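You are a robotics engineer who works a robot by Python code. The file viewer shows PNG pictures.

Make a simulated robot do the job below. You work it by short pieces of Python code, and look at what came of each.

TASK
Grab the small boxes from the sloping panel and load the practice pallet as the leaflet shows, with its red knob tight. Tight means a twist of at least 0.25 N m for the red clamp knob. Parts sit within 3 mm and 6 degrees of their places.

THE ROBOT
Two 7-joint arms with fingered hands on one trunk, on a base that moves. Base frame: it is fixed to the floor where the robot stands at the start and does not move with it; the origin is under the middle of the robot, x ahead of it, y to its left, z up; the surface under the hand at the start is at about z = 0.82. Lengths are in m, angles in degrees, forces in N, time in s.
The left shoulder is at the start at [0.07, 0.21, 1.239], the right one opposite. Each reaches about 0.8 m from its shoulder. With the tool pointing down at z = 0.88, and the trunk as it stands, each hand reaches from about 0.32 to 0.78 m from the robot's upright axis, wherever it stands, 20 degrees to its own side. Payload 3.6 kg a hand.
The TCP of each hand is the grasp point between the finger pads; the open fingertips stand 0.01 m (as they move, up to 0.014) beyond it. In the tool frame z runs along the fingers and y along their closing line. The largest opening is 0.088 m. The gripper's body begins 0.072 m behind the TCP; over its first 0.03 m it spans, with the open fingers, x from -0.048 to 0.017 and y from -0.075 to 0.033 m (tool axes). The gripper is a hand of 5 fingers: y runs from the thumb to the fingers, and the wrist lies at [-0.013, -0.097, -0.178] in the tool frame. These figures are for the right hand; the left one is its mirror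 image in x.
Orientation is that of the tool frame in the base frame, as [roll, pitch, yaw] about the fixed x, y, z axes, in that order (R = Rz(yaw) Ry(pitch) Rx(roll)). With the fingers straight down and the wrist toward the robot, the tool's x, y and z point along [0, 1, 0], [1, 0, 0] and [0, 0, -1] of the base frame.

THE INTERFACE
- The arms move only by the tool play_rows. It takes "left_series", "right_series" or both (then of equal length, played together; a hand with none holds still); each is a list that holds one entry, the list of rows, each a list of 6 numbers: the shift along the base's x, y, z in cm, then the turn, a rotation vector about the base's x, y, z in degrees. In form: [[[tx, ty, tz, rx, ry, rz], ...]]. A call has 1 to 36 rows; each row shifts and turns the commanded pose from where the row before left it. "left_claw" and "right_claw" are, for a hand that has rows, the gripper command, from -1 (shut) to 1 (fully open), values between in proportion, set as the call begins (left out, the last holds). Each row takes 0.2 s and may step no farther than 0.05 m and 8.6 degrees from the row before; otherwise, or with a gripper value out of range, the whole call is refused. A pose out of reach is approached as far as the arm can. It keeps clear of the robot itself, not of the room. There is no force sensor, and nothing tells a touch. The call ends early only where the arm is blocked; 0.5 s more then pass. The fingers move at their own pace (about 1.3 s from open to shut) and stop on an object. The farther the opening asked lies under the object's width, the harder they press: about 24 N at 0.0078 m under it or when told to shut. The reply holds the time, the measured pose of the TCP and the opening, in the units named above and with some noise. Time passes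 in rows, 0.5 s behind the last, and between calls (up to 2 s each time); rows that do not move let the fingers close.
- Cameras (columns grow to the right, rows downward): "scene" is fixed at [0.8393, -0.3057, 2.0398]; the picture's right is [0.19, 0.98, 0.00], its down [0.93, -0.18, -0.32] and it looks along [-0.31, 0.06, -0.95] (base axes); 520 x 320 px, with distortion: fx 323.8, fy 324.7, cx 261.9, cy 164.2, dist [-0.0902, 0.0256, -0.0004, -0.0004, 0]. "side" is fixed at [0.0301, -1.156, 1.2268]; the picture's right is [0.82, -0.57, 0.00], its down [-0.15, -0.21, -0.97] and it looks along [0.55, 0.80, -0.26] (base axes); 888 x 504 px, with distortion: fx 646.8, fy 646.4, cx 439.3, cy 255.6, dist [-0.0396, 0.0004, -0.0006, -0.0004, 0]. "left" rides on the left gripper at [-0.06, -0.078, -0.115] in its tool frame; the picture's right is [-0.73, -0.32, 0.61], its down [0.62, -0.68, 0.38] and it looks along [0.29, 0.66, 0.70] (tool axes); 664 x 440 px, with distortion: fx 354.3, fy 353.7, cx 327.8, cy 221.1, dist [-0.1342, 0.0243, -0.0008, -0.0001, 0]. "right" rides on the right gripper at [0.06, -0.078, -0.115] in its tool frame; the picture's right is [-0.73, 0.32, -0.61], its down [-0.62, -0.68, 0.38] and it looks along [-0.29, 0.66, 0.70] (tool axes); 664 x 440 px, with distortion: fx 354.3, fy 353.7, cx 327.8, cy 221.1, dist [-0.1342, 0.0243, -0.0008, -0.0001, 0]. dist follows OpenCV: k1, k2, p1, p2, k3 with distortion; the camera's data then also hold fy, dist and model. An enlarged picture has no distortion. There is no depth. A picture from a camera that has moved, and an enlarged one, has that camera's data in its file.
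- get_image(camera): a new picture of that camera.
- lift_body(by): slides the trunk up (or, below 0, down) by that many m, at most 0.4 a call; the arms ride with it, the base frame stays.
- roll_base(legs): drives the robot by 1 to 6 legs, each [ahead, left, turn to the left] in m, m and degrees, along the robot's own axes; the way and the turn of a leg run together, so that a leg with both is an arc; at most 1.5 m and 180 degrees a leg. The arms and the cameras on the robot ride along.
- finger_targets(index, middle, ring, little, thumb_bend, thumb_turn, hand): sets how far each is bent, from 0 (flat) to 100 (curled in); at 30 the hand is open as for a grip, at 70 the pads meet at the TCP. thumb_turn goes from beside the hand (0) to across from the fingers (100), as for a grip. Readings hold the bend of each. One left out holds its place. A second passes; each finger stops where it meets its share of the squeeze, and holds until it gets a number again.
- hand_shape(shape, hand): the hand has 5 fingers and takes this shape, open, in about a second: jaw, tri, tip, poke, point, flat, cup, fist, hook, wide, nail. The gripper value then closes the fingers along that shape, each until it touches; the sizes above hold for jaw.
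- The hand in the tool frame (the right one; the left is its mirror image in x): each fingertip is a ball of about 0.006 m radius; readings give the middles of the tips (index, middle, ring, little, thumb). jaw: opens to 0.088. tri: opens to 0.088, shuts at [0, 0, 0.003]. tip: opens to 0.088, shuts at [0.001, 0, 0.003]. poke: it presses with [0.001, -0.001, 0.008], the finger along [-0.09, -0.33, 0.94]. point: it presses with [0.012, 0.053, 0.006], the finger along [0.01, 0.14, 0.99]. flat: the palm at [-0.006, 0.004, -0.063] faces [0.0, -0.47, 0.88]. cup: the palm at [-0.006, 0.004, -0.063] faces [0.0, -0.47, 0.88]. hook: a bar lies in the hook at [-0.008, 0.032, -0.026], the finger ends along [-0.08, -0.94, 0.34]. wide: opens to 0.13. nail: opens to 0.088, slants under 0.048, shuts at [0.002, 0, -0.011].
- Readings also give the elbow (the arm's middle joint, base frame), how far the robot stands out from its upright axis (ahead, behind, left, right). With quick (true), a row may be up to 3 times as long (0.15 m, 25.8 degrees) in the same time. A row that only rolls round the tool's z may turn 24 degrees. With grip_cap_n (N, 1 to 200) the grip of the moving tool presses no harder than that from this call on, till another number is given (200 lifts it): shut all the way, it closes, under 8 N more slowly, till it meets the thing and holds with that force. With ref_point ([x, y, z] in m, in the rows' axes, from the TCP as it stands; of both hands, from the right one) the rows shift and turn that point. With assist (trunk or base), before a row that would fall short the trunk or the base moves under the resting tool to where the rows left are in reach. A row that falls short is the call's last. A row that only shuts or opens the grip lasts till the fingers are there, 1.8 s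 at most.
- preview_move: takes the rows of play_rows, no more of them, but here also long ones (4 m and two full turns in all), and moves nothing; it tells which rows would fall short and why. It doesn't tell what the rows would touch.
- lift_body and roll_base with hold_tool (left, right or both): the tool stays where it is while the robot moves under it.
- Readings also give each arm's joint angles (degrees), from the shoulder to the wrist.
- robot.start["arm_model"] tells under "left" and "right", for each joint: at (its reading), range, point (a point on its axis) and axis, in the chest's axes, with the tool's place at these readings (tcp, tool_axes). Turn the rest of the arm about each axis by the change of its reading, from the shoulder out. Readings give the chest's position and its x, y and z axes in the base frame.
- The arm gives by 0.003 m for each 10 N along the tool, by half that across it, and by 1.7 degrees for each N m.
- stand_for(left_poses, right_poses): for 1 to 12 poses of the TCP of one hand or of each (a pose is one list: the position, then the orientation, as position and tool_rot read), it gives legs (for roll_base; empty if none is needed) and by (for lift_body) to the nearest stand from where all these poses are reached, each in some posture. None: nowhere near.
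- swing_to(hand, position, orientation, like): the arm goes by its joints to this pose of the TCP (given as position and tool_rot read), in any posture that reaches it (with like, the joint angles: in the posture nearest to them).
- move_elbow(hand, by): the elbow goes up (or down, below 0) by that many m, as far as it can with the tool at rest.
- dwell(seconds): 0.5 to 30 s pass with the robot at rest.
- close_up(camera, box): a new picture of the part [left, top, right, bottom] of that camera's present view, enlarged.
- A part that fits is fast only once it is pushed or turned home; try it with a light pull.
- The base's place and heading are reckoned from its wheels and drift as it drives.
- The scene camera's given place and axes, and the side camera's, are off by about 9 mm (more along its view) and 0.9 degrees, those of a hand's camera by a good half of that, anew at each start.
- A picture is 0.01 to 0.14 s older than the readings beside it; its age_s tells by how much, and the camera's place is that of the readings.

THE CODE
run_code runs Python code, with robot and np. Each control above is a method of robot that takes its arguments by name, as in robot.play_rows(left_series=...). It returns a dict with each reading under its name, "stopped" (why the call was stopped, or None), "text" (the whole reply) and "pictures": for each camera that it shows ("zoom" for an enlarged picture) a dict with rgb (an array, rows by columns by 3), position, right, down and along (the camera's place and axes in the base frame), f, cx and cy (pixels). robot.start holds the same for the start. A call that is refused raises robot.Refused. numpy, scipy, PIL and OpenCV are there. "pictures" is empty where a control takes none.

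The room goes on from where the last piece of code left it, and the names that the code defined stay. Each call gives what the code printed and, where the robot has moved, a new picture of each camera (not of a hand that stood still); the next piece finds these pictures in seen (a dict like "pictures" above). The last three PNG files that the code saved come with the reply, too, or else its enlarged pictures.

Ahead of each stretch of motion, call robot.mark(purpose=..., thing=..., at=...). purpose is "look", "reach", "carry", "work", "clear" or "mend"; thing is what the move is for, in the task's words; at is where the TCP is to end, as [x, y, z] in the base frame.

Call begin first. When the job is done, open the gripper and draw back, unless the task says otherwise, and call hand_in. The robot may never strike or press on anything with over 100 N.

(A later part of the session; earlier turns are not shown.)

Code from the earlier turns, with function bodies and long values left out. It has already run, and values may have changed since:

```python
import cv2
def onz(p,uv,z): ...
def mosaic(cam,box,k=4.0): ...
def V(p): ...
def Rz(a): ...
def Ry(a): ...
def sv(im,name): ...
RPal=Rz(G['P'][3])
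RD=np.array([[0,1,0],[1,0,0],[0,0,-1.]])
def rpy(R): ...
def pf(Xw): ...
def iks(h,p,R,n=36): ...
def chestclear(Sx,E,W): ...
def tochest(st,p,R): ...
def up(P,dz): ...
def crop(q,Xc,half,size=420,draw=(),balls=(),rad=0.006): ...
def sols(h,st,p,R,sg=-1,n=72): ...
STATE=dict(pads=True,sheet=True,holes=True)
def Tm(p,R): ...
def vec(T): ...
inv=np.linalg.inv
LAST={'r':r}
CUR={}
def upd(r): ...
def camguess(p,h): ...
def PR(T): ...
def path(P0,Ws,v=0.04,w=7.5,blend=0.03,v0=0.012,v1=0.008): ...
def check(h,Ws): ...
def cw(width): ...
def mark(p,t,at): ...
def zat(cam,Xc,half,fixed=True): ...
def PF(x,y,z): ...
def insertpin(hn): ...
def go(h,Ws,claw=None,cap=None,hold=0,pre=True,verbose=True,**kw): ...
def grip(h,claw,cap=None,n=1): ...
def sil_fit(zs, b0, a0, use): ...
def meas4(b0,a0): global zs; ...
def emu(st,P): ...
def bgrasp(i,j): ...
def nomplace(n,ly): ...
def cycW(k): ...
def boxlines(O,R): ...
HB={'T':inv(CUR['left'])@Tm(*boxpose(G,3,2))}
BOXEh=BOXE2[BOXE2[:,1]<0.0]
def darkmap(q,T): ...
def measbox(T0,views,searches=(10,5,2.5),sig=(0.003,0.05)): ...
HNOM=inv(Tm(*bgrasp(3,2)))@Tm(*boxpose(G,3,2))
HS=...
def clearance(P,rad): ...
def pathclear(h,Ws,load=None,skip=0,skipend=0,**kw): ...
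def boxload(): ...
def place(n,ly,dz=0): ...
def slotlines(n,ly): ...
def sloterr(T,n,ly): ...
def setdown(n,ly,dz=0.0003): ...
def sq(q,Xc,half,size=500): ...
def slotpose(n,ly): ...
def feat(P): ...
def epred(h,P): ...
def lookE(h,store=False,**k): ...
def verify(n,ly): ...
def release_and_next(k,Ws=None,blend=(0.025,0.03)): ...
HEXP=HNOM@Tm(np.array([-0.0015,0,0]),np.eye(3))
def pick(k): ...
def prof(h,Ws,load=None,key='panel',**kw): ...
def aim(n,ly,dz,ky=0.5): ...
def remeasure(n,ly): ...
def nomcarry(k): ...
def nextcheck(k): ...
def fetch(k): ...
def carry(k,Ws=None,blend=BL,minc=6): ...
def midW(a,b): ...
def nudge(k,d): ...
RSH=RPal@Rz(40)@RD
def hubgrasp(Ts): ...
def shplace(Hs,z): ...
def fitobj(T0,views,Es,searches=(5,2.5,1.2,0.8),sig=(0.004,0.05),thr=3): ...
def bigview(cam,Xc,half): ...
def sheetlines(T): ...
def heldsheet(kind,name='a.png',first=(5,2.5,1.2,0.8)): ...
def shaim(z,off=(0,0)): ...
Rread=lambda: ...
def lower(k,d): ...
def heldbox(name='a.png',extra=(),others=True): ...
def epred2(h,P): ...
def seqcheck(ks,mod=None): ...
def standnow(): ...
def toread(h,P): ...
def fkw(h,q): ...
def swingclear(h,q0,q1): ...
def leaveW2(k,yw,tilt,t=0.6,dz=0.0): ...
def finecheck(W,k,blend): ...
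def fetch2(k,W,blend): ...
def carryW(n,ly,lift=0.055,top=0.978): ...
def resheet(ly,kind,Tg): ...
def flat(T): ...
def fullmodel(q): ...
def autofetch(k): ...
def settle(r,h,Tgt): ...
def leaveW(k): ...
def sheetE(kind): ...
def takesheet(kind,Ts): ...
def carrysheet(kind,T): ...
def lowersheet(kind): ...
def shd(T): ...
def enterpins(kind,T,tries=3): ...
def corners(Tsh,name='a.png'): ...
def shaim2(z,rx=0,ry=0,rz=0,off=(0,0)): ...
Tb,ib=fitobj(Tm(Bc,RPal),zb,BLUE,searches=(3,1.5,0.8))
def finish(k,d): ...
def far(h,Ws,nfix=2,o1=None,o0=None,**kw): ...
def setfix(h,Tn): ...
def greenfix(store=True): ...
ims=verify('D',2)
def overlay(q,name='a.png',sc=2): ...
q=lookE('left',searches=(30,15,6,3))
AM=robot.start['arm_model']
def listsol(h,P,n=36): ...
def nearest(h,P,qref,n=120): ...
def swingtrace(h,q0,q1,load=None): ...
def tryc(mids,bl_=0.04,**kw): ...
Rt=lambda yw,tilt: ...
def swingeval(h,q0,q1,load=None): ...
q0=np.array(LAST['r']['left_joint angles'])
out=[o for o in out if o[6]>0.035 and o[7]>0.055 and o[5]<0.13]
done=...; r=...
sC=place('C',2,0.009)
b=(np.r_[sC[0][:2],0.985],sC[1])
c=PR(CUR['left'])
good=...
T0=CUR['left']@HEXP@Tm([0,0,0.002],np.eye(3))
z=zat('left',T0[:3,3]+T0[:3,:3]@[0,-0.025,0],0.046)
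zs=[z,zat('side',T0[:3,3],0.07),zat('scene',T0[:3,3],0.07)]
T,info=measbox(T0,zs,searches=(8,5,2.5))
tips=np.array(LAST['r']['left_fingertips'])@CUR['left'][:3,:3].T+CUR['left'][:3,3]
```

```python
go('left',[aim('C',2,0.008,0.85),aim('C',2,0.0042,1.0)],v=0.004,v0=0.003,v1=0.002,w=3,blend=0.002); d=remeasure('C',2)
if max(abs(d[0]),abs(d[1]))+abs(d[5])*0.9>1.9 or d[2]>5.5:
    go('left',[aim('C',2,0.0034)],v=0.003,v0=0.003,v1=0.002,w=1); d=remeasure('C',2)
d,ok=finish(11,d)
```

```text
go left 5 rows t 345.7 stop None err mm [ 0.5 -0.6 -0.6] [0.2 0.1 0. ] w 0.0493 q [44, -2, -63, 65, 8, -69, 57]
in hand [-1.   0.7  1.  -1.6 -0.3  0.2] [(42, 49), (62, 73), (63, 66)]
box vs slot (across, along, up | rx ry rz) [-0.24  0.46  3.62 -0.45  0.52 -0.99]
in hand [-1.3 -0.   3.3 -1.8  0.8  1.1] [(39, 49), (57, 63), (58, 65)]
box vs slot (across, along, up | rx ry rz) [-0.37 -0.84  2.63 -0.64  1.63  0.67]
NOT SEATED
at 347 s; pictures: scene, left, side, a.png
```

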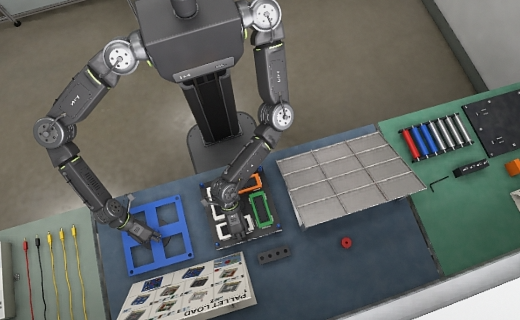

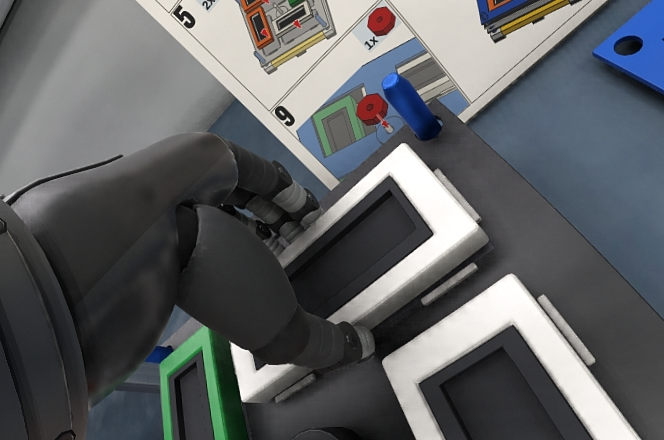

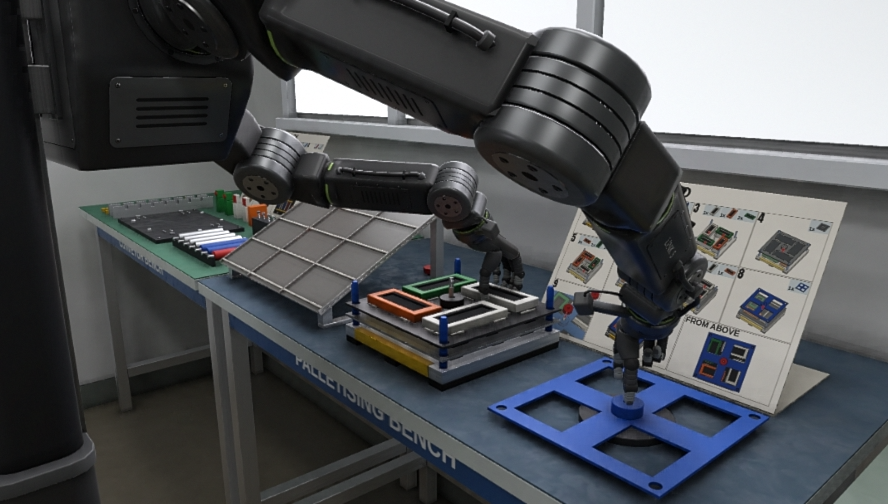

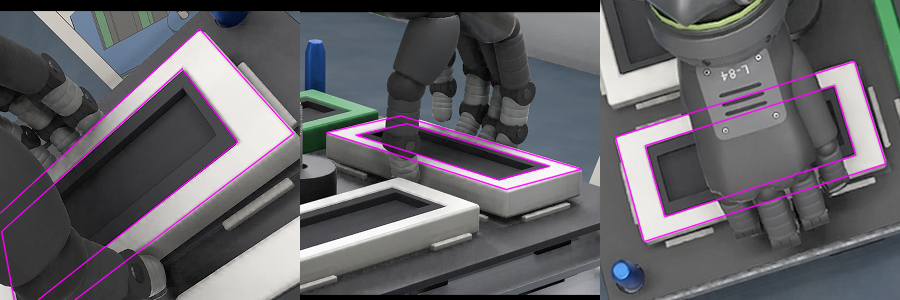

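```python
qh=camguess(mosaic('left',[200,120,560,440],4),'left'); T=CUR['left']@HB['T']
zs=[zat('side',T[:3,3],0.07),zat('scene',T[:3,3],0.07)]
Tf,info=measbox(T,zs,searches=(4,2.5)); print(info); df=sloterr(Tf,'C',2)
sv(cv2.resize(qh['rgb'],None,fx=0.75,fy=0.75,interpolation=cv2.INTER_AREA),'a.png')
sv(np.hstack([crop(zs[0],T[:3,3],0.08,900)[200:700],crop(zs[1],T[:3,3],0.08,500)]),'b.png')
```

```text
[(62, 71), (58, 65)]
box vs slot (across, along, up | rx ry rz) [-0.02 -0.74  2.57 -0.68  1.53  0.89]
at 347 s; pictures: a.png, b.png
```

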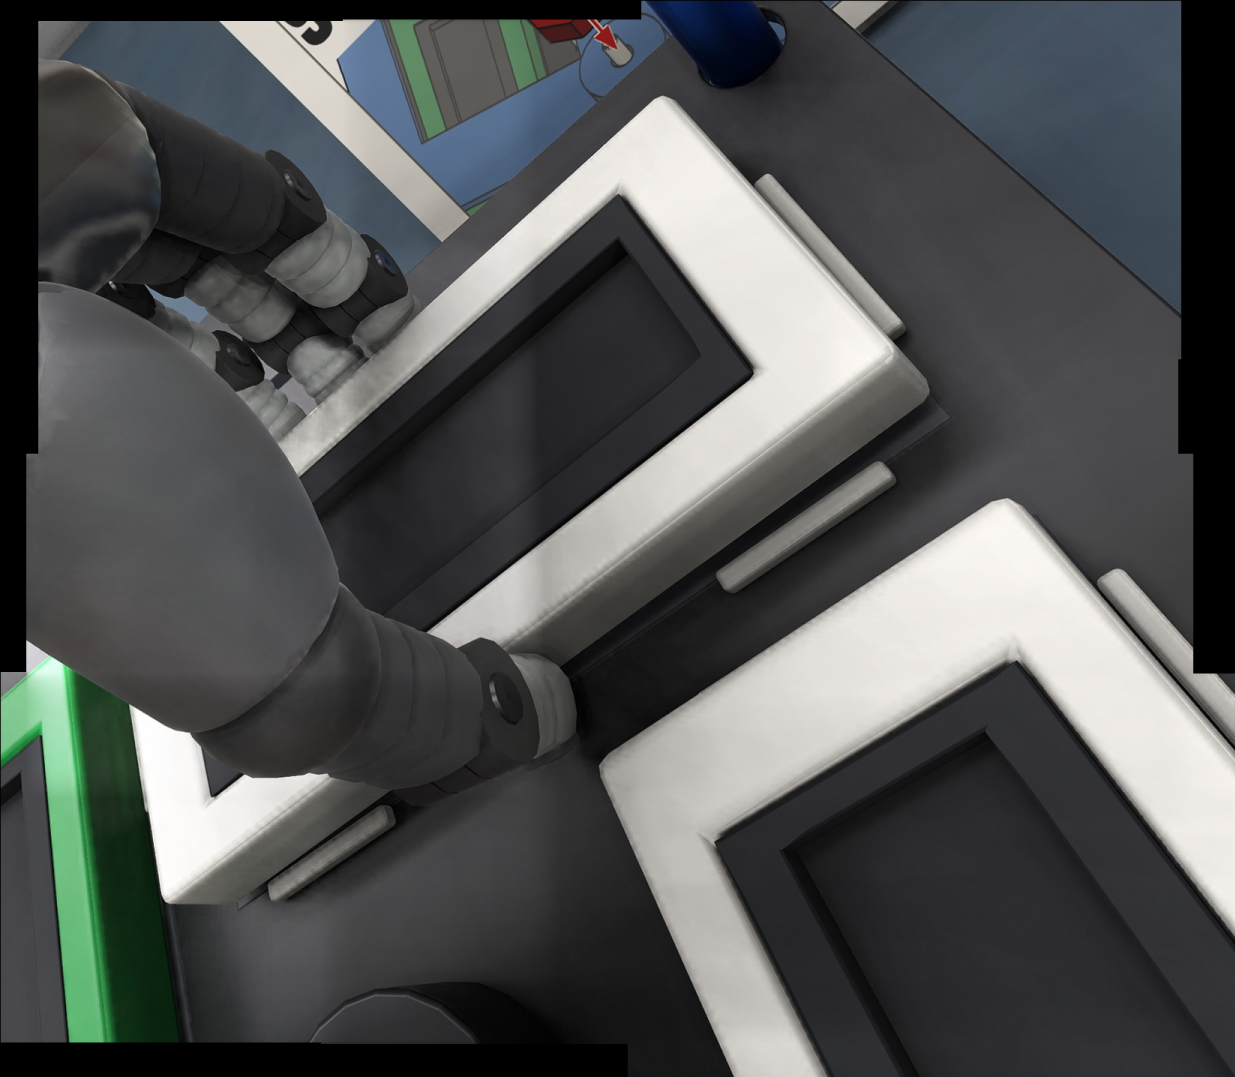

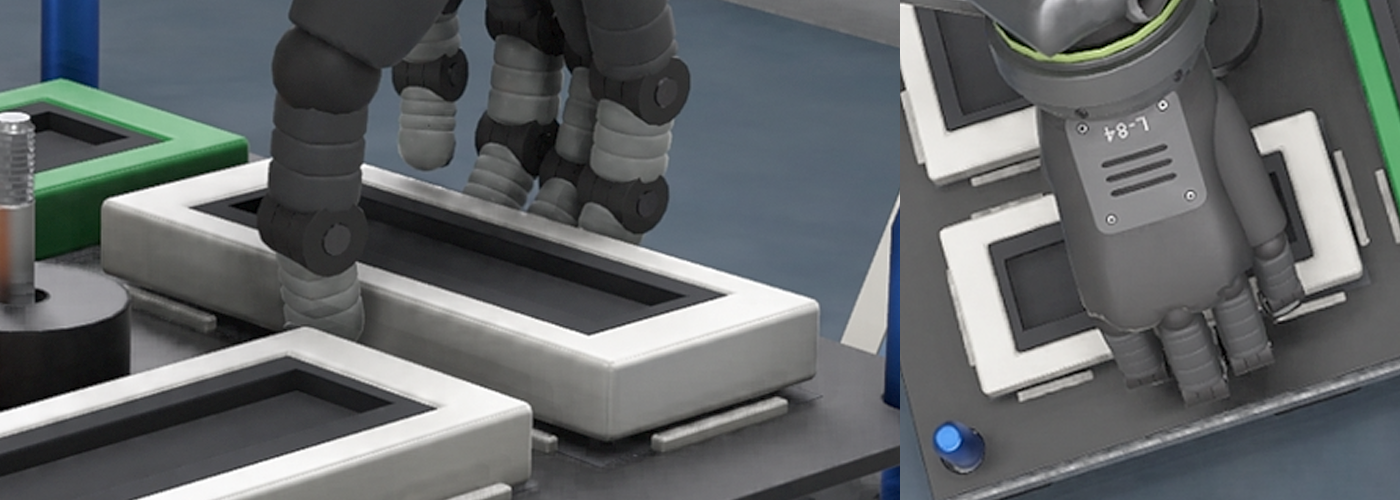

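```python
O,R=slotpose('C',2); c=PR(CUR['left']); s_=R@np.array([0.0004,0.0009,0]); Rr=Rz(-0.7)
mark('mend','white box',c[0]+s_-[0,0,0.0026])
go('left',[(c[0]+0.3*s_+[0,0,0.0028],Rz(-0.2)@c[1]),(c[0]+s_+[0,0,0.0028],Rr@c[1]),(c[0]+s_+[0,0,0.0002],Rr@c[1])],v=0.0015,v0=0.0015,v1=0.0015,blend=0.0002,w=0.6)
q=lookE('left',searches=(16,8,4,3))
T0=Tm(*slotpose('C',2)); zs=[zat('side',T0[:3,3],0.07),zat('scene',T0[:3,3],0.07)]
Tf,info=measbox(T0@Tm([0,0,0.001],np.eye(3)),zs,searches=(6,4,2.5)); print(info); df=sloterr(Tf,'C',2)
sv(np.hstack([crop(zs[0],T0[:3,3],0.08,900,draw=boxlines(*PR(Tf))[:2])[200:700],crop(zs[1],T0[:3,3],0.08,500)]),'a.png')
```

```text
go left 5 rows t 348.6 stop None err mm [-0.8  0.4 -1.3] [0.6 0.  0.2] w 0.0496 q [46, -1, -67, 64, 9, -69, 60]
look left (43, 57) shift [-0.28  0.75 -1.05  0.44  0.12  0.45] sd [0.1  0.1  0.05]
[(69, 82), (65, 67)]
box vs slot (across, along, up | rx ry rz) [ 0.3   0.79  0.1  -0.24  0.56  0.3 ]
at 349 s; pictures: scene, side, a.png
```

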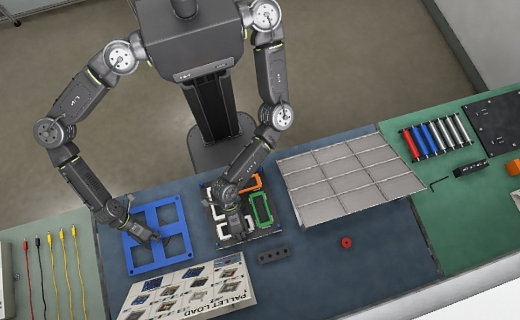

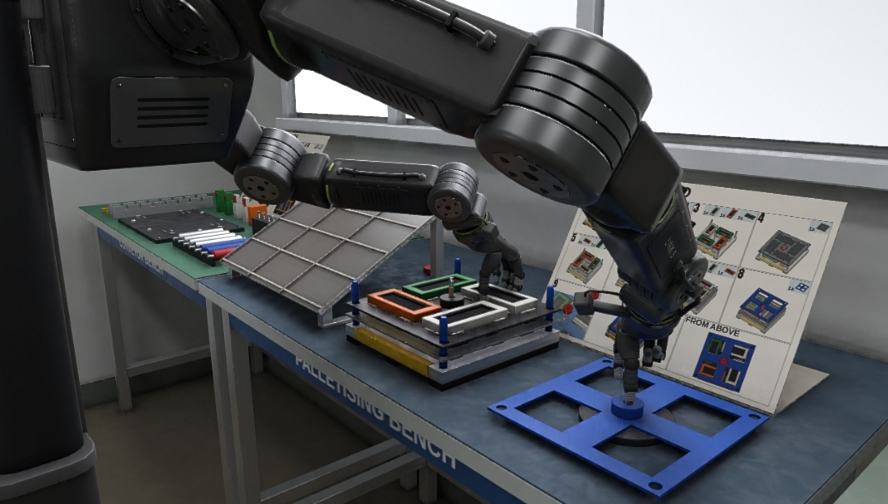

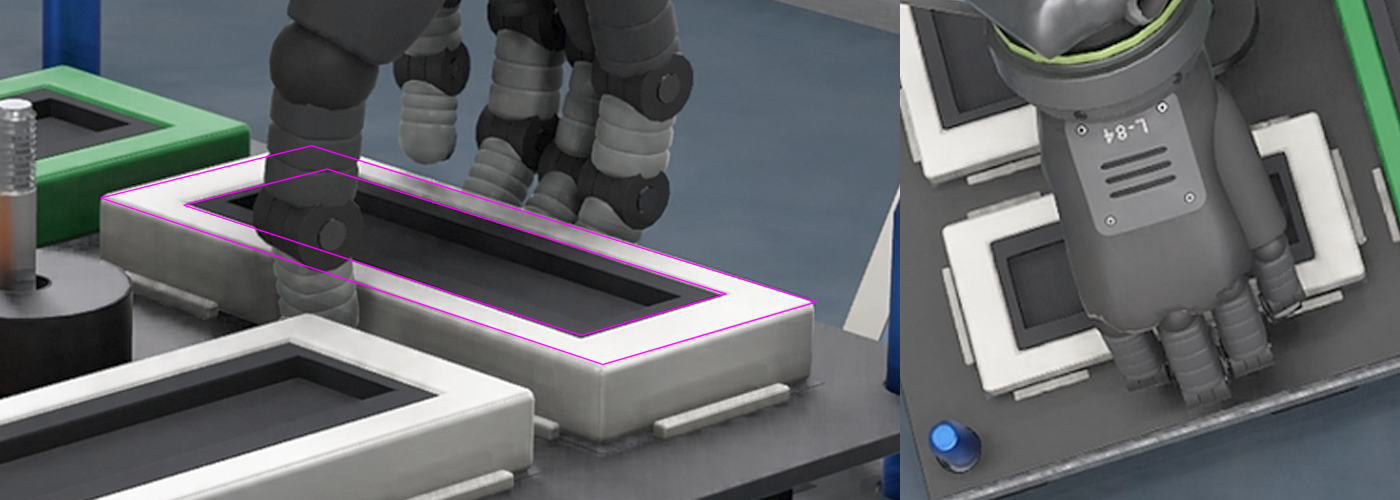

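```python
KN=np.array([0.8142,0.0141,0.840])
zsn=V(mosaic('scene',[230,140,520,320],3)); zsd=V(mosaic('side',[250,60,650,330],2.5))
sv(zsn['rgb'],'a.png'); sv(zsd['rgb'],'b.png'); print(zsn['rgb'].shape,zsd['rgb'].shape); print(HS.round(3))
```

```text
(582, 932, 3) (682, 1007, 3)
[[ 0.    -0.036  0.002  0.008]
 [ 0.    -0.038 -0.02   0.009]
 [-0.003 -0.042 -0.05   0.014]
 [ 0.013 -0.02  -0.085  0.035]
 [ 0.013 -0.06  -0.13   0.04 ]
 [ 0.013 -0.097 -0.178  0.05 ]
 [-0.06  -0.083 -0.118  0.022]
 [-0.005  0.036  0.002  0.007]
 [-0.005  0.042 -0.018  0.008]
 [-0.005  0.036 -0.045  0.009]
 [-0.005  0.015 -0.07   0.012]
 [ 0.009  0.036  0.002  0.007]
 [ 0.009  0.042 -0.018  0.008]
 [ 0.009  0.036 -0.045  0.009]
 [ 0.009  0.015 -0.07   0.012]
 [ 0.023  0.036  0.002  0.007]
 [ 0.023  0.042 -0.018  0.008]
 [ 0.023  0.036 -0.045  0.009]
 [ 0.023  0.015 -0.07   0.012]
 [ 0.036  0.036 -0.011  0.007]
 [ 0.036  0.042 -0.031  0.008]
 [ 0.036  0.036 -0.045  0.009]
 [ 0.036  0.015 -0.07   0.012]]
at 349 s; pictures: a.png, b.png
```

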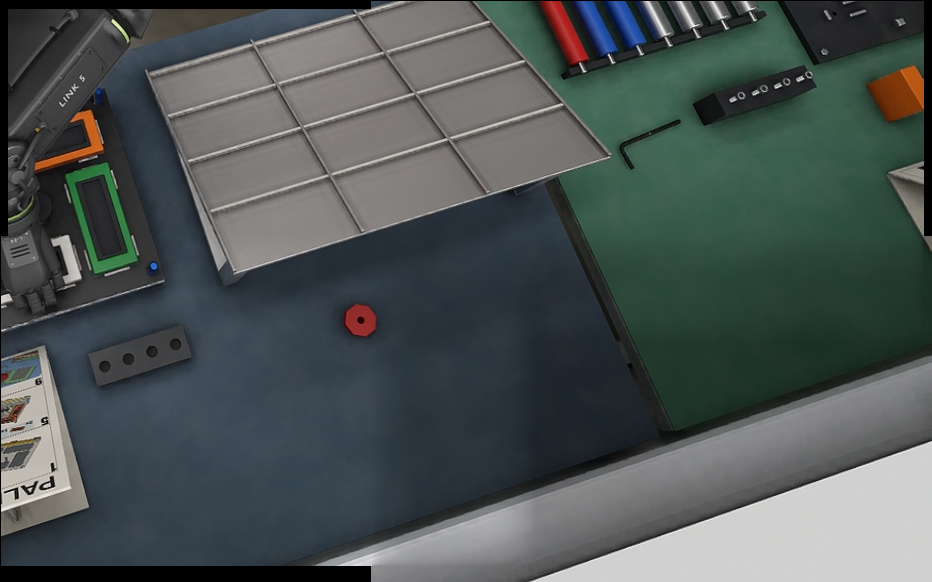

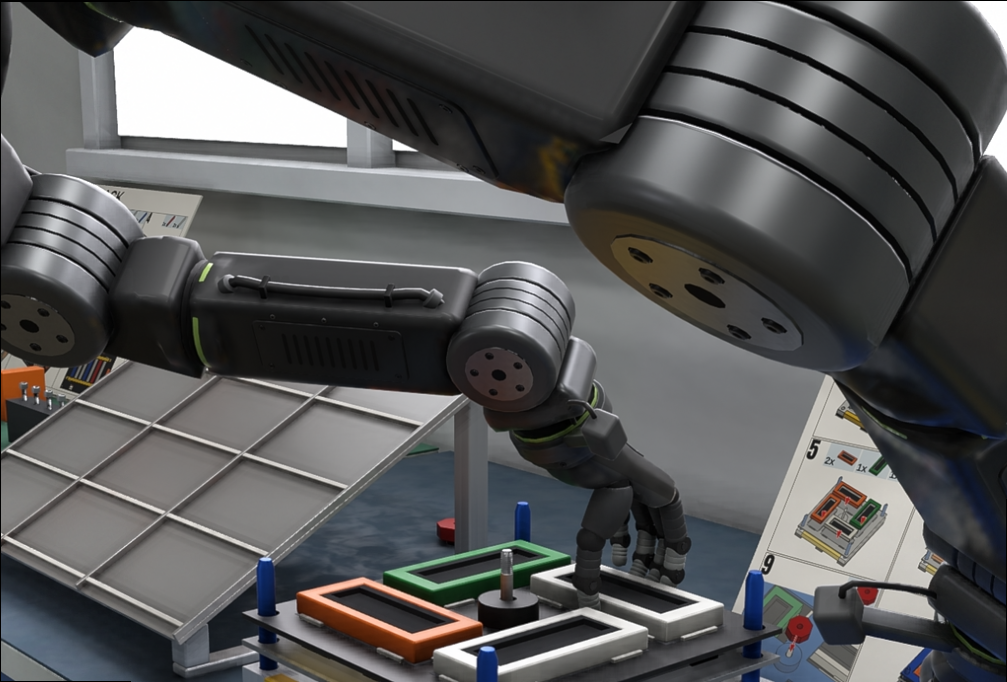

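```python
print(onz(zsn,(290,563),0.8244),onz(zsn,(660,435),0.8244),onz(zsn,(147,70),0.856),onz(zsn,(180,40),0.8244))
STUD=PF(0,0,0.090)
def yawmargins(h,st,p,yaws,n=24):
    out=[]
    for yw in yaws:
        so=[s for s in iks(h,*tochest(st,p,Rz(yw)@RD),n=n) if chestclear(AM[h]['Pn'][1],s[2],s[3])>0.07]
        out.append([max([s[0] for s in so if s[1][5]*sg>0],default=-1) for sg in(1,-1)])
    return np.array(out)
yaws=np.arange(-180,180,20)
print('yaw     ',' '.join('%4d'%y for y in yaws))
for st in [standnow(),(0.108,-0.383,7.8,1.40),(0.2,-0.25,20,1.40),(0.22,-0.25,45,1.40),(0.2,-0.2,0,1.40),(0.22,-0.15,-20,1.40)]:
    for h in('left','right'):
        m=yawmargins(h,st,STUD,yaws); print(st,h)
        for k in(0,1): print('  q6'+'+-'[k]+'   ',' '.join('%4d'%x if x>0 else '   .' for x in m[:,k]))
```

```text
[ 1.0598 -0.1386  0.8244] [1.0153 0.3284 0.8244] [ 0.4514 -0.1729  0.856 ] [ 0.4077 -0.1161  0.8244]
yaw      -180 -160 -140 -120 -100  -80  -60  -40  -20    0   20   40   60   80  100  120  140  160
(0.1079, -0.3828, 7.8, 1.318) left
  q6+       .    .    2   20   32   34   12   30   20   22   13    9    4    1    .    .    .    .
  q6-       .    .    2   16   29   42   41   38   30   22   13    9    4    1    .    .    .    .
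(0.1079, -0.3828, 7.8, 1.318) right
  q6+       .    .    .    .    .    .    4    6    9   13   16   19   26   17   37   28   16    3
  q6-       .    .    .    .    .    .    4    6    9   13   24   35   42   45   37   28   16    3
(0.108, -0.383, 7.8, 1.4) left
  q6+       .    .    .   12   29   37   22   24   10   13   14   11    4    .    .    .    .    .
  q6-       .    .    .   11   29   37   41   42   36   23   14   11    4    .    .    .    .    .
(0.108, -0.383, 7.8, 1.4) right
  q6+       .    .    .    .    .    1    3    8    9   15    7   10   23   29   42   30   12    .
  q6-       .    .    .    .    .    1    3    8    9   19   28   39   49   47   42   24   12    .
(0.2, -0.25, 20, 1.4) left
  q6+       .    .    .    .    4   12   12   12    6    .    .    .    .    .    .    .    .    .
  q6-       .    .    .    .    4   12   14   13    6    .    .    .    .    .    .    .    .    .
(0.2, -0.25, 20, 1.4) right
  q6+      18   11    6    2    1    0    .    .    1    .    .    9   20   32   39   40   29   18
  q6-      18   11    6    2    1    0    .    .    1   14   21   23   27   33   39   40   29   18
(0.22, -0.25, 45, 1.4) left
  q6+       .    .    .    .    .    .    .    .    .    .    .    .    .    .    .    .    .    .
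  q6-       .    .    .    .    .    .    .    .    .    .    .    .    .    .    .    .    .    .
(0.22, -0.25, 45, 1.4) right
  q6+      19   12    6    6    5    2    .    .    8    3   10   16   15   14   13   13   19   28
  q6-      19   12    6    6    5    2    .    .    9   11   13   16   15   14   13   13   19   28
(0.2, -0.2, 0, 1.4) left
  q6+       .    .    7   18   25   12   18   10   12    7    1    .    .    .    .    .    .    .
  q6-       .    .    7   18   25   28   29   26   17    7    1    .    .    .    .    .    .    .
(0.2, -0.2, 0, 1.4) right
  q6+      10    7    5    4    4    5    3    1    4    .    .   13   23   39   37   29   23   12
  q6-      10    7    5    2    .    .    0    1    6   15   30   33   39   46   37   29   23   12
(0.22, -0.15, -20, 1.4) left
  q6+       8   20   30   38   22   19    4    7   12    9    4    .    .    .    .    .    .    .
  q6-       8   18   30   38   43   43   32   20   12    9    4    .    .    .    .    .    .    .
(0.22, -0.15, -20, 1.4) right
  q6+       2    1    2    1    0    3    6    5    4    .    8   21   27   37   30   22   14    3
  q6-       2    1    .    .    0    3    6    5   14   26   39   45   48   37   30   22   14    3
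at 349 s; pictures: none, as the robot has not moved
```

```python
import time
KG=np.array([0.8142,0.0141,0.8356])
def armclear(h,st,so,p,R):
    Hs=HS*([1,1,1,1] if h=='left' else [-1,1,1,1]); Rb=Rz(st[2]); o=np.array([st[0],st[1],st[3]]); f=lambda x:Rb@(x+[0.004,0,0])+o
    Sx,E,W=f(AM[h]['Pn'][1]),f(so[2]),f(so[3])
    Pp=np.vstack([Hs[:,:3]@R.T+p]+[E+(W-E)*u for u in(0,.25,.5,.75)]+[Sx+(E-Sx)*.6]); rad=np.r_[Hs[:,3],.07,.06,.055,.055,.06]
    c=clearance(Pp,rad); legd=np.hypot(np.hypot(Pp[:,0]-0.72,Pp[:,1]+0.14),np.maximum(Pp[:,2]-1.0,0))-0.02-rad
    return min(c['panel'],c['leaf'],c['pins'],legd.min())
for yw in (60,75,90,105,120,135,150):
    Hs=HS*[-1,1,1,1]; R=Rz(yw)@RD
    print(yw,[int(1000*clearance(Hs[:,:3]@R.T+KG+[0,0,dz],Hs[:,3])['panel']) for dz in(0,0.05,0.1,0.15,0.2)])
for yw in (-60,-75,-90,-105,-120):
    Hs=HS; R=Rz(yw)@RD
    print('L',yw,[int(1000*clearance(Hs[:,:3]@R.T+KG+[0,0,dz],Hs[:,3])['panel']) for dz in(0,0.05,0.1,0.15,0.2)])
print(RSH, Rz(40)@RD)
```

```text
60 [-16, -22, 14, 42, 53]
75 [7, -16, 11, 50, 60]
90 [32, -7, 14, 60, 69]
105 [46, 12, 27, 58, 63]
120 [61, 37, 48, 49, 55]
135 [82, 63, 52, 40, 48]
150 [103, 73, 47, 34, 43]
L -60 [0, -18, 11, 48, 58]
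L -75 [24, -10, 12, 57, 66]
L -90 [43, 5, 22, 62, 65]
L -105 [56, 29, 41, 51, 57]
L -120 [75, 55, 53, 42, 50]
[[-0.7092  0.705   0.    ]
 [ 0.705   0.7092  0.    ]
 [ 0.      0.     -1.    ]] [[-0.6428  0.766   0.    ]
 [ 0.766   0.6428  0.    ]
 [ 0.      0.     -1.    ]]
at 349 s; pictures: none, as the robot has not moved
```

```python
t0=time.time(); res=[]
for bx in (0.22,0.28,0.34):
  for by in (-0.36,-0.28,-0.20,-0.12):
    for bh in (10,25,40,55,70):
      for cz in (1.26,1.33,1.40):
        st=(bx,by,bh,cz)
        for yw in (105,120):
            R=Rz(yw)@RD; bestm=None
            for so in sols('right',st,KG,R,-1,18):
                if so[0]<8: break
                c=armclear('right',st,so,KG,R)
                sc=min(so[0]/20,c/0.04)
                if bestm is None or sc>bestm[0]: bestm=(sc,so[0],c,so[1])
            if bestm and bestm[0]>0.6: res.append((st,yw)+bestm)
print(time.time()-t0,len(res))
ys=np.arange(-40,221,20)
for r_ in res:
    m=yawmargins('right',r_[0],STUD,ys,n=12)[:,1]
    print(r_[0],r_[1],round(r_[3]),int(r_[4]*1000),np.round(r_[5]).astype(int).tolist(),' '.join('%2d'%x if x>0 else ' .' for x in m)) if (m>6).sum()>=8 else None
```

```text
1.779742956161499 169
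(0.22, -0.28, 70, 1.33) 105 36 25 [33, 59, -64, 54, 128, -35, -78]  .  .  .  .  5  4 15 18 21 23 19 22 19 16
(0.22, -0.28, 70, 1.33) 120 31 31 [38, 54, -65, 41, 131, -50, -96]  .  .  .  .  5  4 15 18 21 23 19 22 19 16
(0.22, -0.2, 55, 1.26) 105 40 25 [56, 62, -88, 71, 124, -36, -68]  .  .  .  .  .  4  9 14 14 18 18 16 13  8
(0.22, -0.2, 55, 1.26) 120 32 29 [57, 57, -87, 62, 129, -49, -86]  .  .  .  .  .  4  9 14 14 18 18 16 13  8
(0.22, -0.2, 55, 1.33) 120 29 28 [47, 45, -75, 42, 128, -52, -97]  .  .  .  4  9 14 18 22 22 23 26 24 21 17
(0.22, -0.2, 70, 1.26) 105 38 28 [1, 78, -35, 80, 126, -33, -72]  .  .  .  1  1  3  9  9 12 18 21 18 14  8
(0.22, -0.2, 70, 1.26) 120 33 37 [16, 76, -47, 72, 131, -46, -88]  .  .  .  1  1  3  9  9 12 18 21 18 14  8
(0.22, -0.12, 40, 1.26) 120 13 35 [75, 43, -118, 57, 151, -48, -100]  .  .  .  .  5  7 12 18 24 25 19 17 16 12
(0.22, -0.12, 40, 1.33) 120 18 30 [59, 33, -102, 35, 146, -55, -107]  1  2  5  9 14 14 12 17 26 30 24 20 19 14
(0.22, -0.12, 55, 1.26) 105 39 24 [41, 73, -74, 79, 125, -36, -74]  .  .  .  5  4  3  8  7 12 18 25 22 17 11
(0.22, -0.12, 55, 1.26) 120 32 31 [46, 69, -77, 71, 129, -49, -90]  .  .  .  5  4  3  8  7 12 18 25 22 17 11
(0.22, -0.12, 55, 1.33) 120 30 34 [36, 58, -67, 56, 128, -51, -99]  3  .  2  0  7 10 11 12 14 17 18 19 18 16
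(0.28, -0.28, 70, 1.33) 105 48 40 [29, 64, -66, 73, 116, -24, -61]  .  .  .  .  .  .  6 11 13 14 13 12  9  6
(0.28, -0.28, 70, 1.33) 120 38 55 [33, 61, -67, 64, 126, -37, -83]  .  .  .  .  .  .  6 11 13 14 13 12  9  6
(0.28, -0.2, 40, 1.4) 105 23 24 [50, 20, -95, 28, 141, -37, -94]  .  6  8 11  3  8 12  5 10  7 17 10  3  3
(0.28, -0.2, 55, 1.33) 105 51 37 [42, 57, -80, 74, 113, -27, -63]  .  .  .  .  .  5 12 15 16 16 16 14 11  8
(0.28, -0.2, 55, 1.33) 120 41 52 [44, 53, -79, 66, 122, -40, -84]  .  .  .  .  .  5 12 15 16 16 16 14 11  8
(0.28, -0.12, 25, 1.26) 105 19 31 [80, 28, -124, 69, 145, -30, -78]  .  .  .  .  .  2  7 11 14 16 16 15 12  8
(0.28, -0.12, 25, 1.26) 120 17 40 [77, 24, -120, 59, 147, -44, -93]  .  .  .  .  .  2  7 11 14 16 16 15 12  8
(0.28, -0.12, 40, 1.33) 105 19 40 [66, 46, -115, 71, 145, -23, -86]  .  .  .  5 10 14 18 21 22 23 22 19 16 12
(0.28, -0.12, 40, 1.33) 120 36 41 [51, 44, -86, 62, 120, -45, -88]  .  .  .  5 10 14 18 21 22 23 22 19 16 12
(0.28, -0.12, 40, 1.4) 105 20 33 [49, 37, -99, 50, 144, -30, -96]  2  0  .  9  .  7 21  7  1  .  7 11 11 10
(0.28, -0.12, 40, 1.4) 120 23 45 [49, 31, -95, 37, 141, -46, -109]  2  0  .  9  .  7 21  7  1  .  7 11 11 10
(0.28, -0.12, 55, 1.26) 105 49 37 [38, 77, -76, 95, 114, -27, -60]  .  .  .  1  3  8 14 15 17 18 16 12  7  1
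(0.28, -0.12, 55, 1.26) 120 41 54 [43, 74, -79, 88, 123, -38, -81]  .  .  .  1  3  8 14 15 17 18 16 12  7  1
(0.28, -0.12, 55, 1.33) 105 48 36 [25, 67, -65, 82, 116, -27, -71]  .  .  .  .  .  3 15 25 27 22 13 16 16 11
(0.28, -0.12, 55, 1.33) 120 42 52 [30, 64, -68, 75, 122, -39, -89]  .  .  .  .  .  3 15 25 27 22 13 16 16 11
(0.34, -0.36, 55, 1.4) 105 18 30 [50, 14, -92, 20, 139, -31, -84]  .  .  .  9  8  8  9 11 13 15 18 19 18  8
(0.34, -0.28, 40, 1.4) 105 24 29 [50, 9, -96, 26, 133, -32, -83]  .  .  9  8  8  9 11 13 15 18 19 20 10  5
(0.34, -0.2, 25, 1.4) 105 14 24 [53, -1, -114, 20, 150, -36, -95]  .  8  8  9 10 12 15 15 21 23 19 10  5  6
(0.34, -0.12, 40, 1.33) 105 55 40 [49, 52, -92, 85, 98, -24, -50]  .  .  .  .  1 11 14 15 16 15 13 11  7  3
(0.34, -0.12, 40, 1.33) 120 46 56 [50, 49, -91, 79, 112, -35, -75]  .  .  .  .  1 11 14 15 16 15 13 11  7  3
at 349 s; pictures: none, as the robot has not moved
```

```python
def strokeDP(h,st,p,ys,n=36,span=(180,225)):
    L=[]
    for yw in ys:
        so=[s for s in iks(h,*tochest(st,p,Rz(yw)@RD),n=n) if s[1][5]<0 and s[0]>3 and chestclear(AM[h]['Pn'][1],s[2],s[3])>0.085]
        L.append((np.array([s[1] for s in so]).reshape(-1,7),np.array([s[0] for s in so])))
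    out={}; dy=ys[1]-ys[0]
    for sp in span:
        k=int(sp/dy); bb=(-1,None)
        for i in range(len(ys)-k):
            v=L[i][1].copy()
            for j in range(i+1,i+k+1):
                if len(v)==0 or len(L[j][1])==0: v=np.zeros(0); break
                ok=np.abs(L[j][0][:,None]-L[j-1][0][None]).max(2)<=32
                v=np.minimum(L[j][1],np.where(ok,v[None],-1).max(1))
            if len(v) and v.max()>bb[0]: bb=(round(float(v.max())),int(ys[i]))
        out[sp]=bb
    return out
ys=np.arange(-45,256,15); t0=time.time(); R120=Rz(115)@RD; tab=[]
for bx in (0.16,0.22,0.28):
  for by in (-0.26,-0.20,-0.14):
    for bh in (15,25,35,45,55):
      for cz in (1.29,1.34,1.39):
        st=(bx,by,bh,cz); pk=(-1,0,0)
        for so in sols('right',st,KG,R120,-1,24):
            if so[0]<6: break
            c=armclear('right',st,so,KG,R120); sc=min(so[0]/20,c/0.04)
            if sc>pk[0]: pk=(round(sc,2),round(so[0]),int(c*1000))
        tab.append((st,pk,strokeDP('right',st,STUD,ys)))
print(time.time()-t0)
for t in sorted([t for t in tab if t[1][0]>0.55],key=lambda t:-t[2][180][0])[:10]: print(t)
print()
for t in sorted(tab,key=lambda t:-t[2][180][0])[:10]: print(t)
print(strokeDP('right',standnow(),STUD,ys))
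```

```text
33.854987382888794
((0.22, -0.14, 55, 1.34), (np.float64(0.89), 31, 35), {180: (12, 75), 225: (5, 30)})
((0.22, -0.2, 55, 1.34), (np.float64(0.79), 31, 31), {180: (11, 45), 225: (9, 30)})
((0.22, -0.14, 35, 1.29), (np.float64(0.59), 16, 23), {180: (11, 60), 225: (-1, None)})
((0.22, -0.14, 45, 1.29), (np.float64(0.69), 32, 27), {180: (10, 60), 225: (5, 30)})
((0.22, -0.14, 45, 1.34), (np.float64(0.78), 16, 33), {180: (10, 60), 225: (10, 30)})
((0.28, -0.14, 45, 1.34), (np.float64(1.13), 38, 45), {180: (9, 45), 225: (5, 30)})
((0.22, -0.14, 55, 1.29), (np.float64(0.93), 30, 37), {180: (8, 60), 225: (4, 30)})
((0.22, -0.2, 55, 1.29), (np.float64(0.84), 30, 33), {180: (7, 60), 225: (-1, None)})
((0.22, -0.2, 45, 1.29), (np.float64(0.7), 14, 30), {180: (6, 75), 225: (-1, None)})
((0.28, -0.14, 35, 1.34), (np.float64(1.05), 21, 43), {180: (6, 30), 225: (-1, None)})

((0.16, -0.26, 35, 1.39), (-1, 0, 0), {180: (16, 0), 225: (9, 0)})
((0.22, -0.2, 15, 1.39), (-1, 0, 0), {180: (16, 0), 225: (9, -15)})
((0.22, -0.26, 25, 1.39), (-1, 0, 0), {180: (15, 0), 225: (10, 0)})
((0.16, -0.26, 55, 1.29), (-1, 0, 0), {180: (14, 75), 225: (-1, None)})
((0.16, -0.2, 25, 1.39), (-1, 0, 0), {180: (14, 0), 225: (7, -15)})
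((0.22, -0.2, 25, 1.39), (-1, 0, 0), {180: (14, 0), 225: (11, -15)})
((0.16, -0.26, 25, 1.39), (-1, 0, 0), {180: (13, 0), 225: (7, 0)})
((0.16, -0.2, 45, 1.39), (-1, 0, 0), {180: (13, 0), 225: (7, -15)})
((0.22, -0.26, 15, 1.39), (-1, 0, 0), {180: (13, 15), 225: (8, 0)})
((0.22, -0.14, 15, 1.39), (-1, 0, 0), {180: (13, 0), 225: (8, -15)})
{180: (9, -30), 225: (-1, None)}
at 349 s; pictures: none, as the robot has not moved
```

```python
c=PR(CUR['left']); PARK=(np.array([0.37,0.02,1.05]),Rz(5)@RPal@Ry(-35)@RD)
W=[(np.r_[c[0][:2],0.975],c[1]),(np.array([0.53,-0.21,1.02]),Rt(0,25)),PARK]; bl_=[0.025,0.06]
t=check('left',path(c,W,blend=bl_,v=0.045)); print(t[:200],pathclear('left',W,blend=bl_)); assert 'every' in t
mark('clear','white box',PARK[0]); grip('left',cw(0.066))
far('left',W,blend=bl_,v=0.045)
ims=[np.vstack(verify(n,2)) for n in 'ABCD']; sv(np.hstack(ims),'a.png')
```

```text
left hand would fall short: row 8, 9, 10, 11, 12, 13, 14, 15, 16 (row 8: joint 3, 6 at its end (1 is at the shoulder); short by 0.022 m and 2.0 degrees; another posture of the arm reaches the last pos {'panel': 84, 'stud': 34, 'pins': 54, 'leaf': 77}
Traceback (most recent call last):
  File "code166", line 3, in <module>
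    t=check('left',path(c,W,blend=bl_,v=0.045)); print(t[:200],pathclear('left',W,blend=bl_)); assert 'every' in t
                                                                                                      ^^^^^^^^^^^^
AssertionError
at 349 s; pictures: scene, side
```

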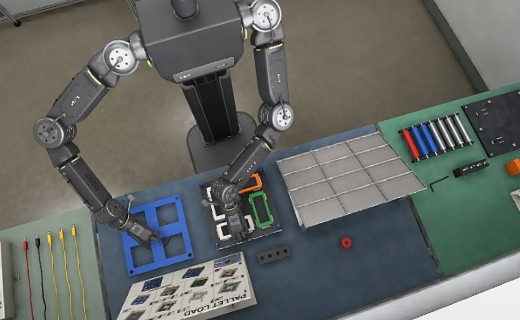

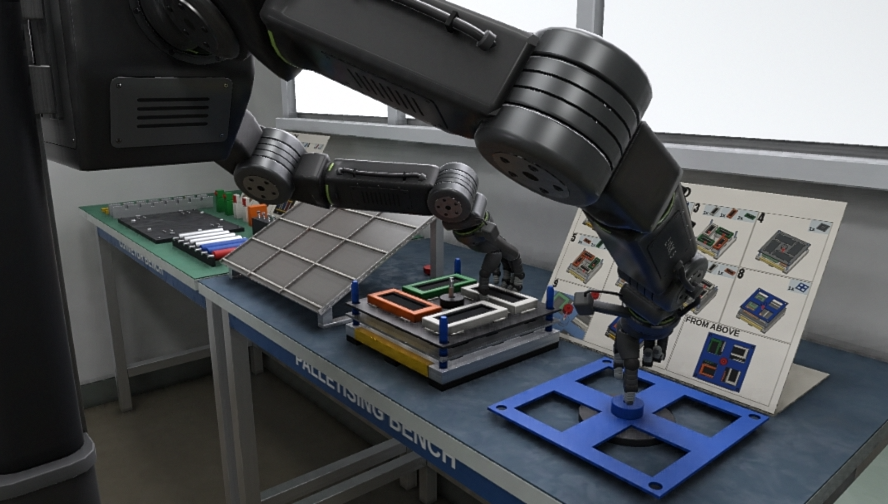

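```python
good=None
for (t1,y1,t2,y2) in [(38,-10,48,0),(42,-15,50,0),(45,-20,55,-5)]:
    PARK=(np.array([0.44,0.05,1.04]),Rt(y2,t2))
    W=[(np.r_[c[0][:2],0.975],c[1]),(np.array([0.57,-0.23,1.02]),Rt(y1,t1)),PARK]
    t=check('left',path(c,W,blend=bl_,v=0.045)); cl=pathclear('left',W,blend=bl_); print(t[:200],cl)
    if 'every' in t and min(cl.values())>20: good=W; break
assert good
mark('clear','white box',PARK[0]); grip('left',cw(0.066))
far('left',W,blend=bl_,v=0.045)
ims=[np.vstack(verify(n,2)) for n in 'ABCD']; sv(np.hstack(ims),'a.png')
```

```text
every row is in reach {'panel': 79, 'stud': 34, 'pins': 54, 'leaf': 77}
grip left t 349.9 w 0.0657 tips [[-4.9, 39.2, 3.3], [9.0, 38.7, 3.6], [23.2, 39.0, 0.3], [36.2, 40.2, -11.1], [0.4, -39.8, 2.8]]
go left 18 rows t 354.7 stop None err mm [ 2.9 -4.5  0.2] [ 0.  -0.2 -0.7] w 0.0658 q [6, 98, -71, 125, -76, -64, 151]
far resid [ 0.1 -1.8 -0.1]
placed A 2 [(100, 100), (50, 100)] box vs slot (across, along, up | rx ry rz) [ 0.73  1.1  -0.39 -0.25  0.64 -0.15]
placed B 2 [(82, 88), (59, 100)] box vs slot (across, along, up | rx ry rz) [ 0.13  0.3  -0.27 -0.06 -0.82  0.06]
placed C 2 [(100, 100), (50, 100)] box vs slot (across, along, up | rx ry rz) [ 0.55  0.73 -0.23 -0.24  0.79  0.08]
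placed D 2 [(98, 99), (93, 100)] box vs slot (across, along, up | rx ry rz) [-0.28 -0.19 -0.09 -0.07 -0.46 -0.18]
at 355 s; pictures: scene, left, side, a.png
```

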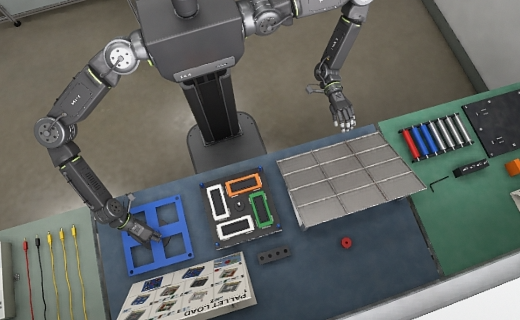

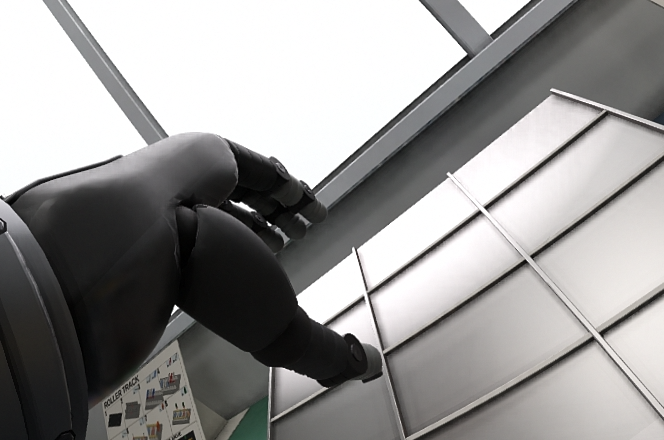

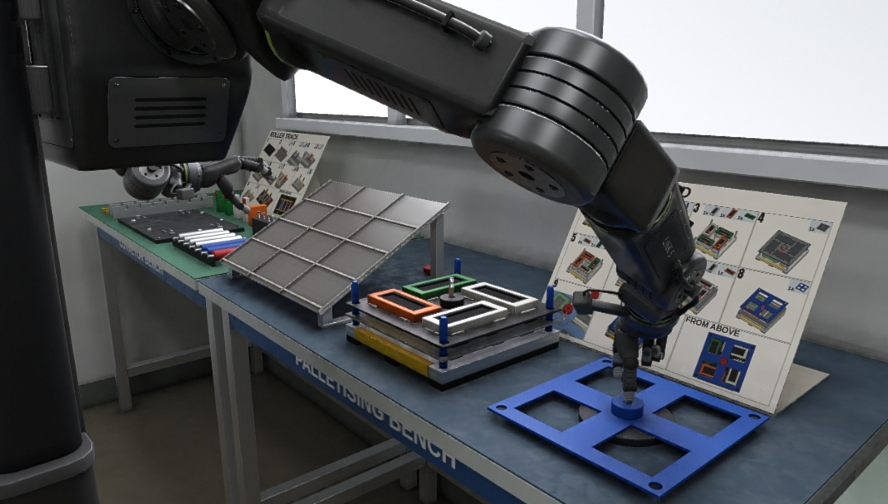

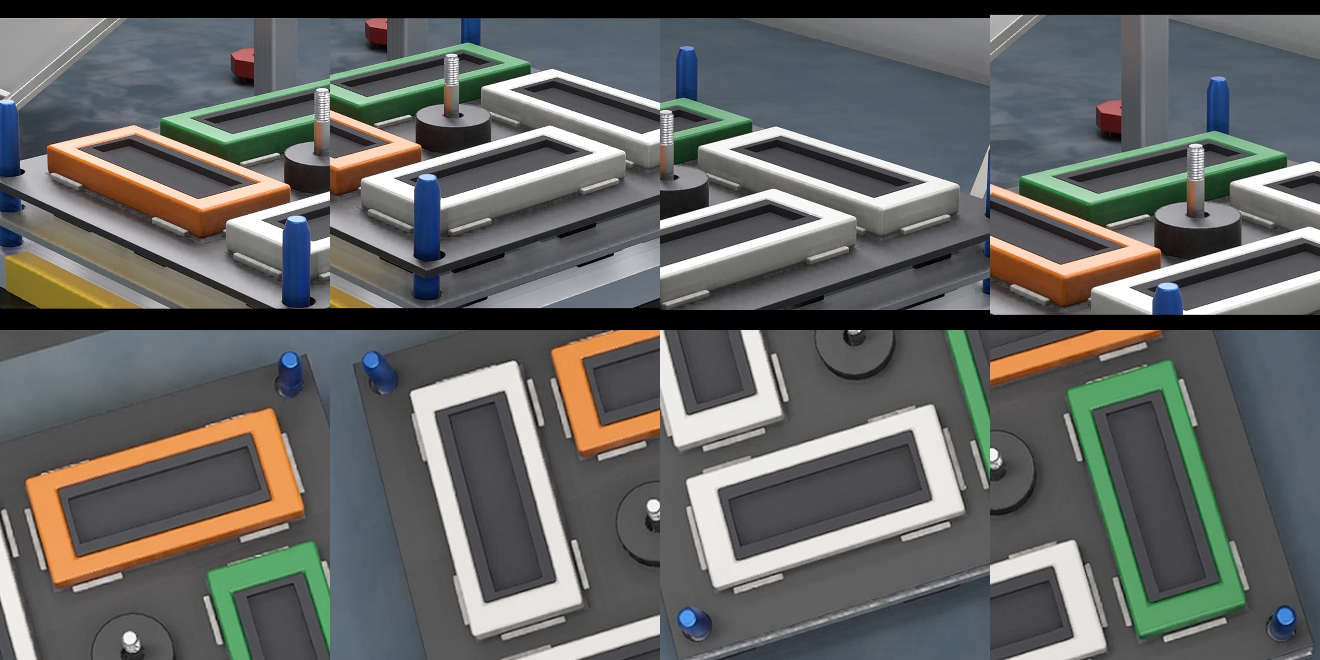

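```python
STATE['extra']=list(STATE['extra0'])
T=takesheet('blue',Tb); print(np.round(vec(inv(Tb)@T),2))
```

```text
look right (116, 128) shift [-3.17  1.85 -0.35  0.04  0.4  -0.33] sd [0.06 0.06 0.03]
go right 4 rows t 355.8 stop None err mm [1.  0.2 0.4] [ 0.5 -0.1  0.2] w 0.0528 q [37, 63, -71, 76, 108, -26, -50]
look right (91, 103) shift [ 0.77 -0.01  1.05  0.38 -0.12  0.17] sd [0.05 0.06 0.03]
grasp offset [ 0.7731 -0.0112  1.0481]
grip right t 357.3 w 0.0283 tips [[7.3, 20.8, 2.6], [-6.6, 22.1, 2.5], [-21.1, -6.2, -52.2], [-29.8, -5.8, -57.0], [0.9, -23.1, 1.7]]
go right 4 rows t 358.7 stop None err mm [-0.9  0.9 -0.9] [ 0. -0.  0.] w 0.03 q [38, 65, -71, 79, 106, -26, -48]
in hand change [ 1.57 -0.42  0.67  0.27  0.3   3.42] [(93, 101)] | room vs hand [-0.46  0.23 -0.54 -0.02 -0.12  0.04] [(204, 214), (176, 189)]
sheet vs pallet [   1.   -337.83   -4.56    0.25    0.17    3.44]
[ 1.1  -0.22 11.33  0.25  0.18  3.47]
at 359 s; pictures: scene, right, side, a.png
```

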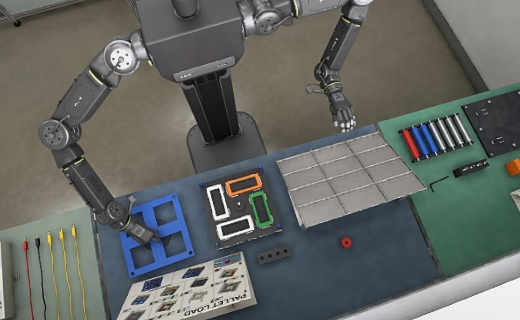

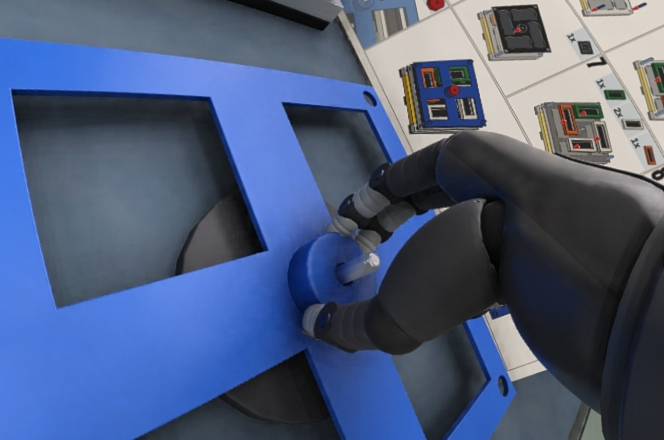

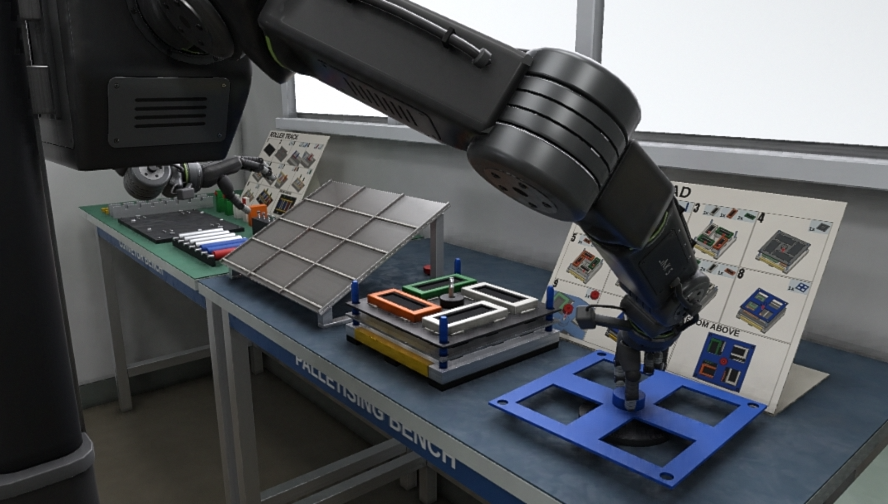

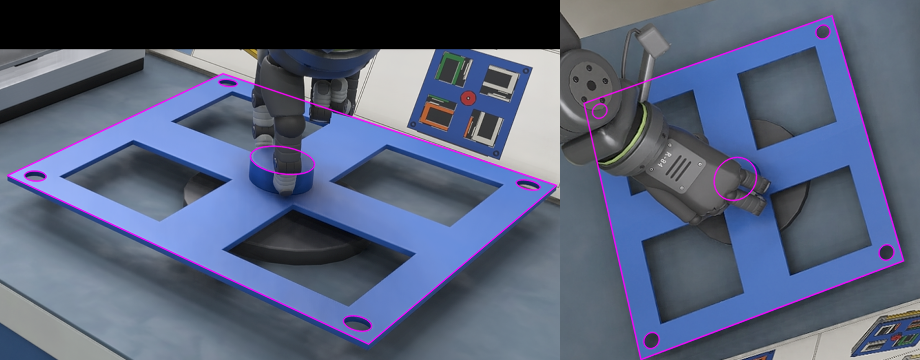

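```python
o=pf(Tb[:3,3]); mark('carry','blue frame',shaim(0.056)[0])
W=[shaim2(o[2]+0.032,0,0,0.5,(o[0],o[1])),shaim(o[2]+0.062,(o[0],o[1])),shaim(0.108,(o[0]-0.004,o[1]+0.01)),shaim(0.106,(0.0,-0.012)),shaim(0.096,(-0.002,0.002))]
go('right',W,v=0.035,v0=0.005,v1=0.004,blend=[0.005,0.01,0.03,0.015],hold=3)
T=heldsheet('blue',first=(8,4,2,1.2,0.8))
```

```text
go right 23 rows t 364.2 stop None err mm [-0.7  1.2 -0.3] [ 0.   0.3 -0.3] w 0.0302 q [51, 33, -75, 104, 34, -60, 39]
in hand change [ 0.59 -0.51 -0.06 -0.43  0.25 -0.37] [(89, 102)] | room vs hand [ 2.82 -1.36 -0.88 -0.16  0.01 -0.28] [(199, 215), (157, 192)]
sheet vs pallet [ 1.4   0.11 95.06 -0.59  0.26 -0.64]
at 364 s; pictures: scene, right, side, a.png
```

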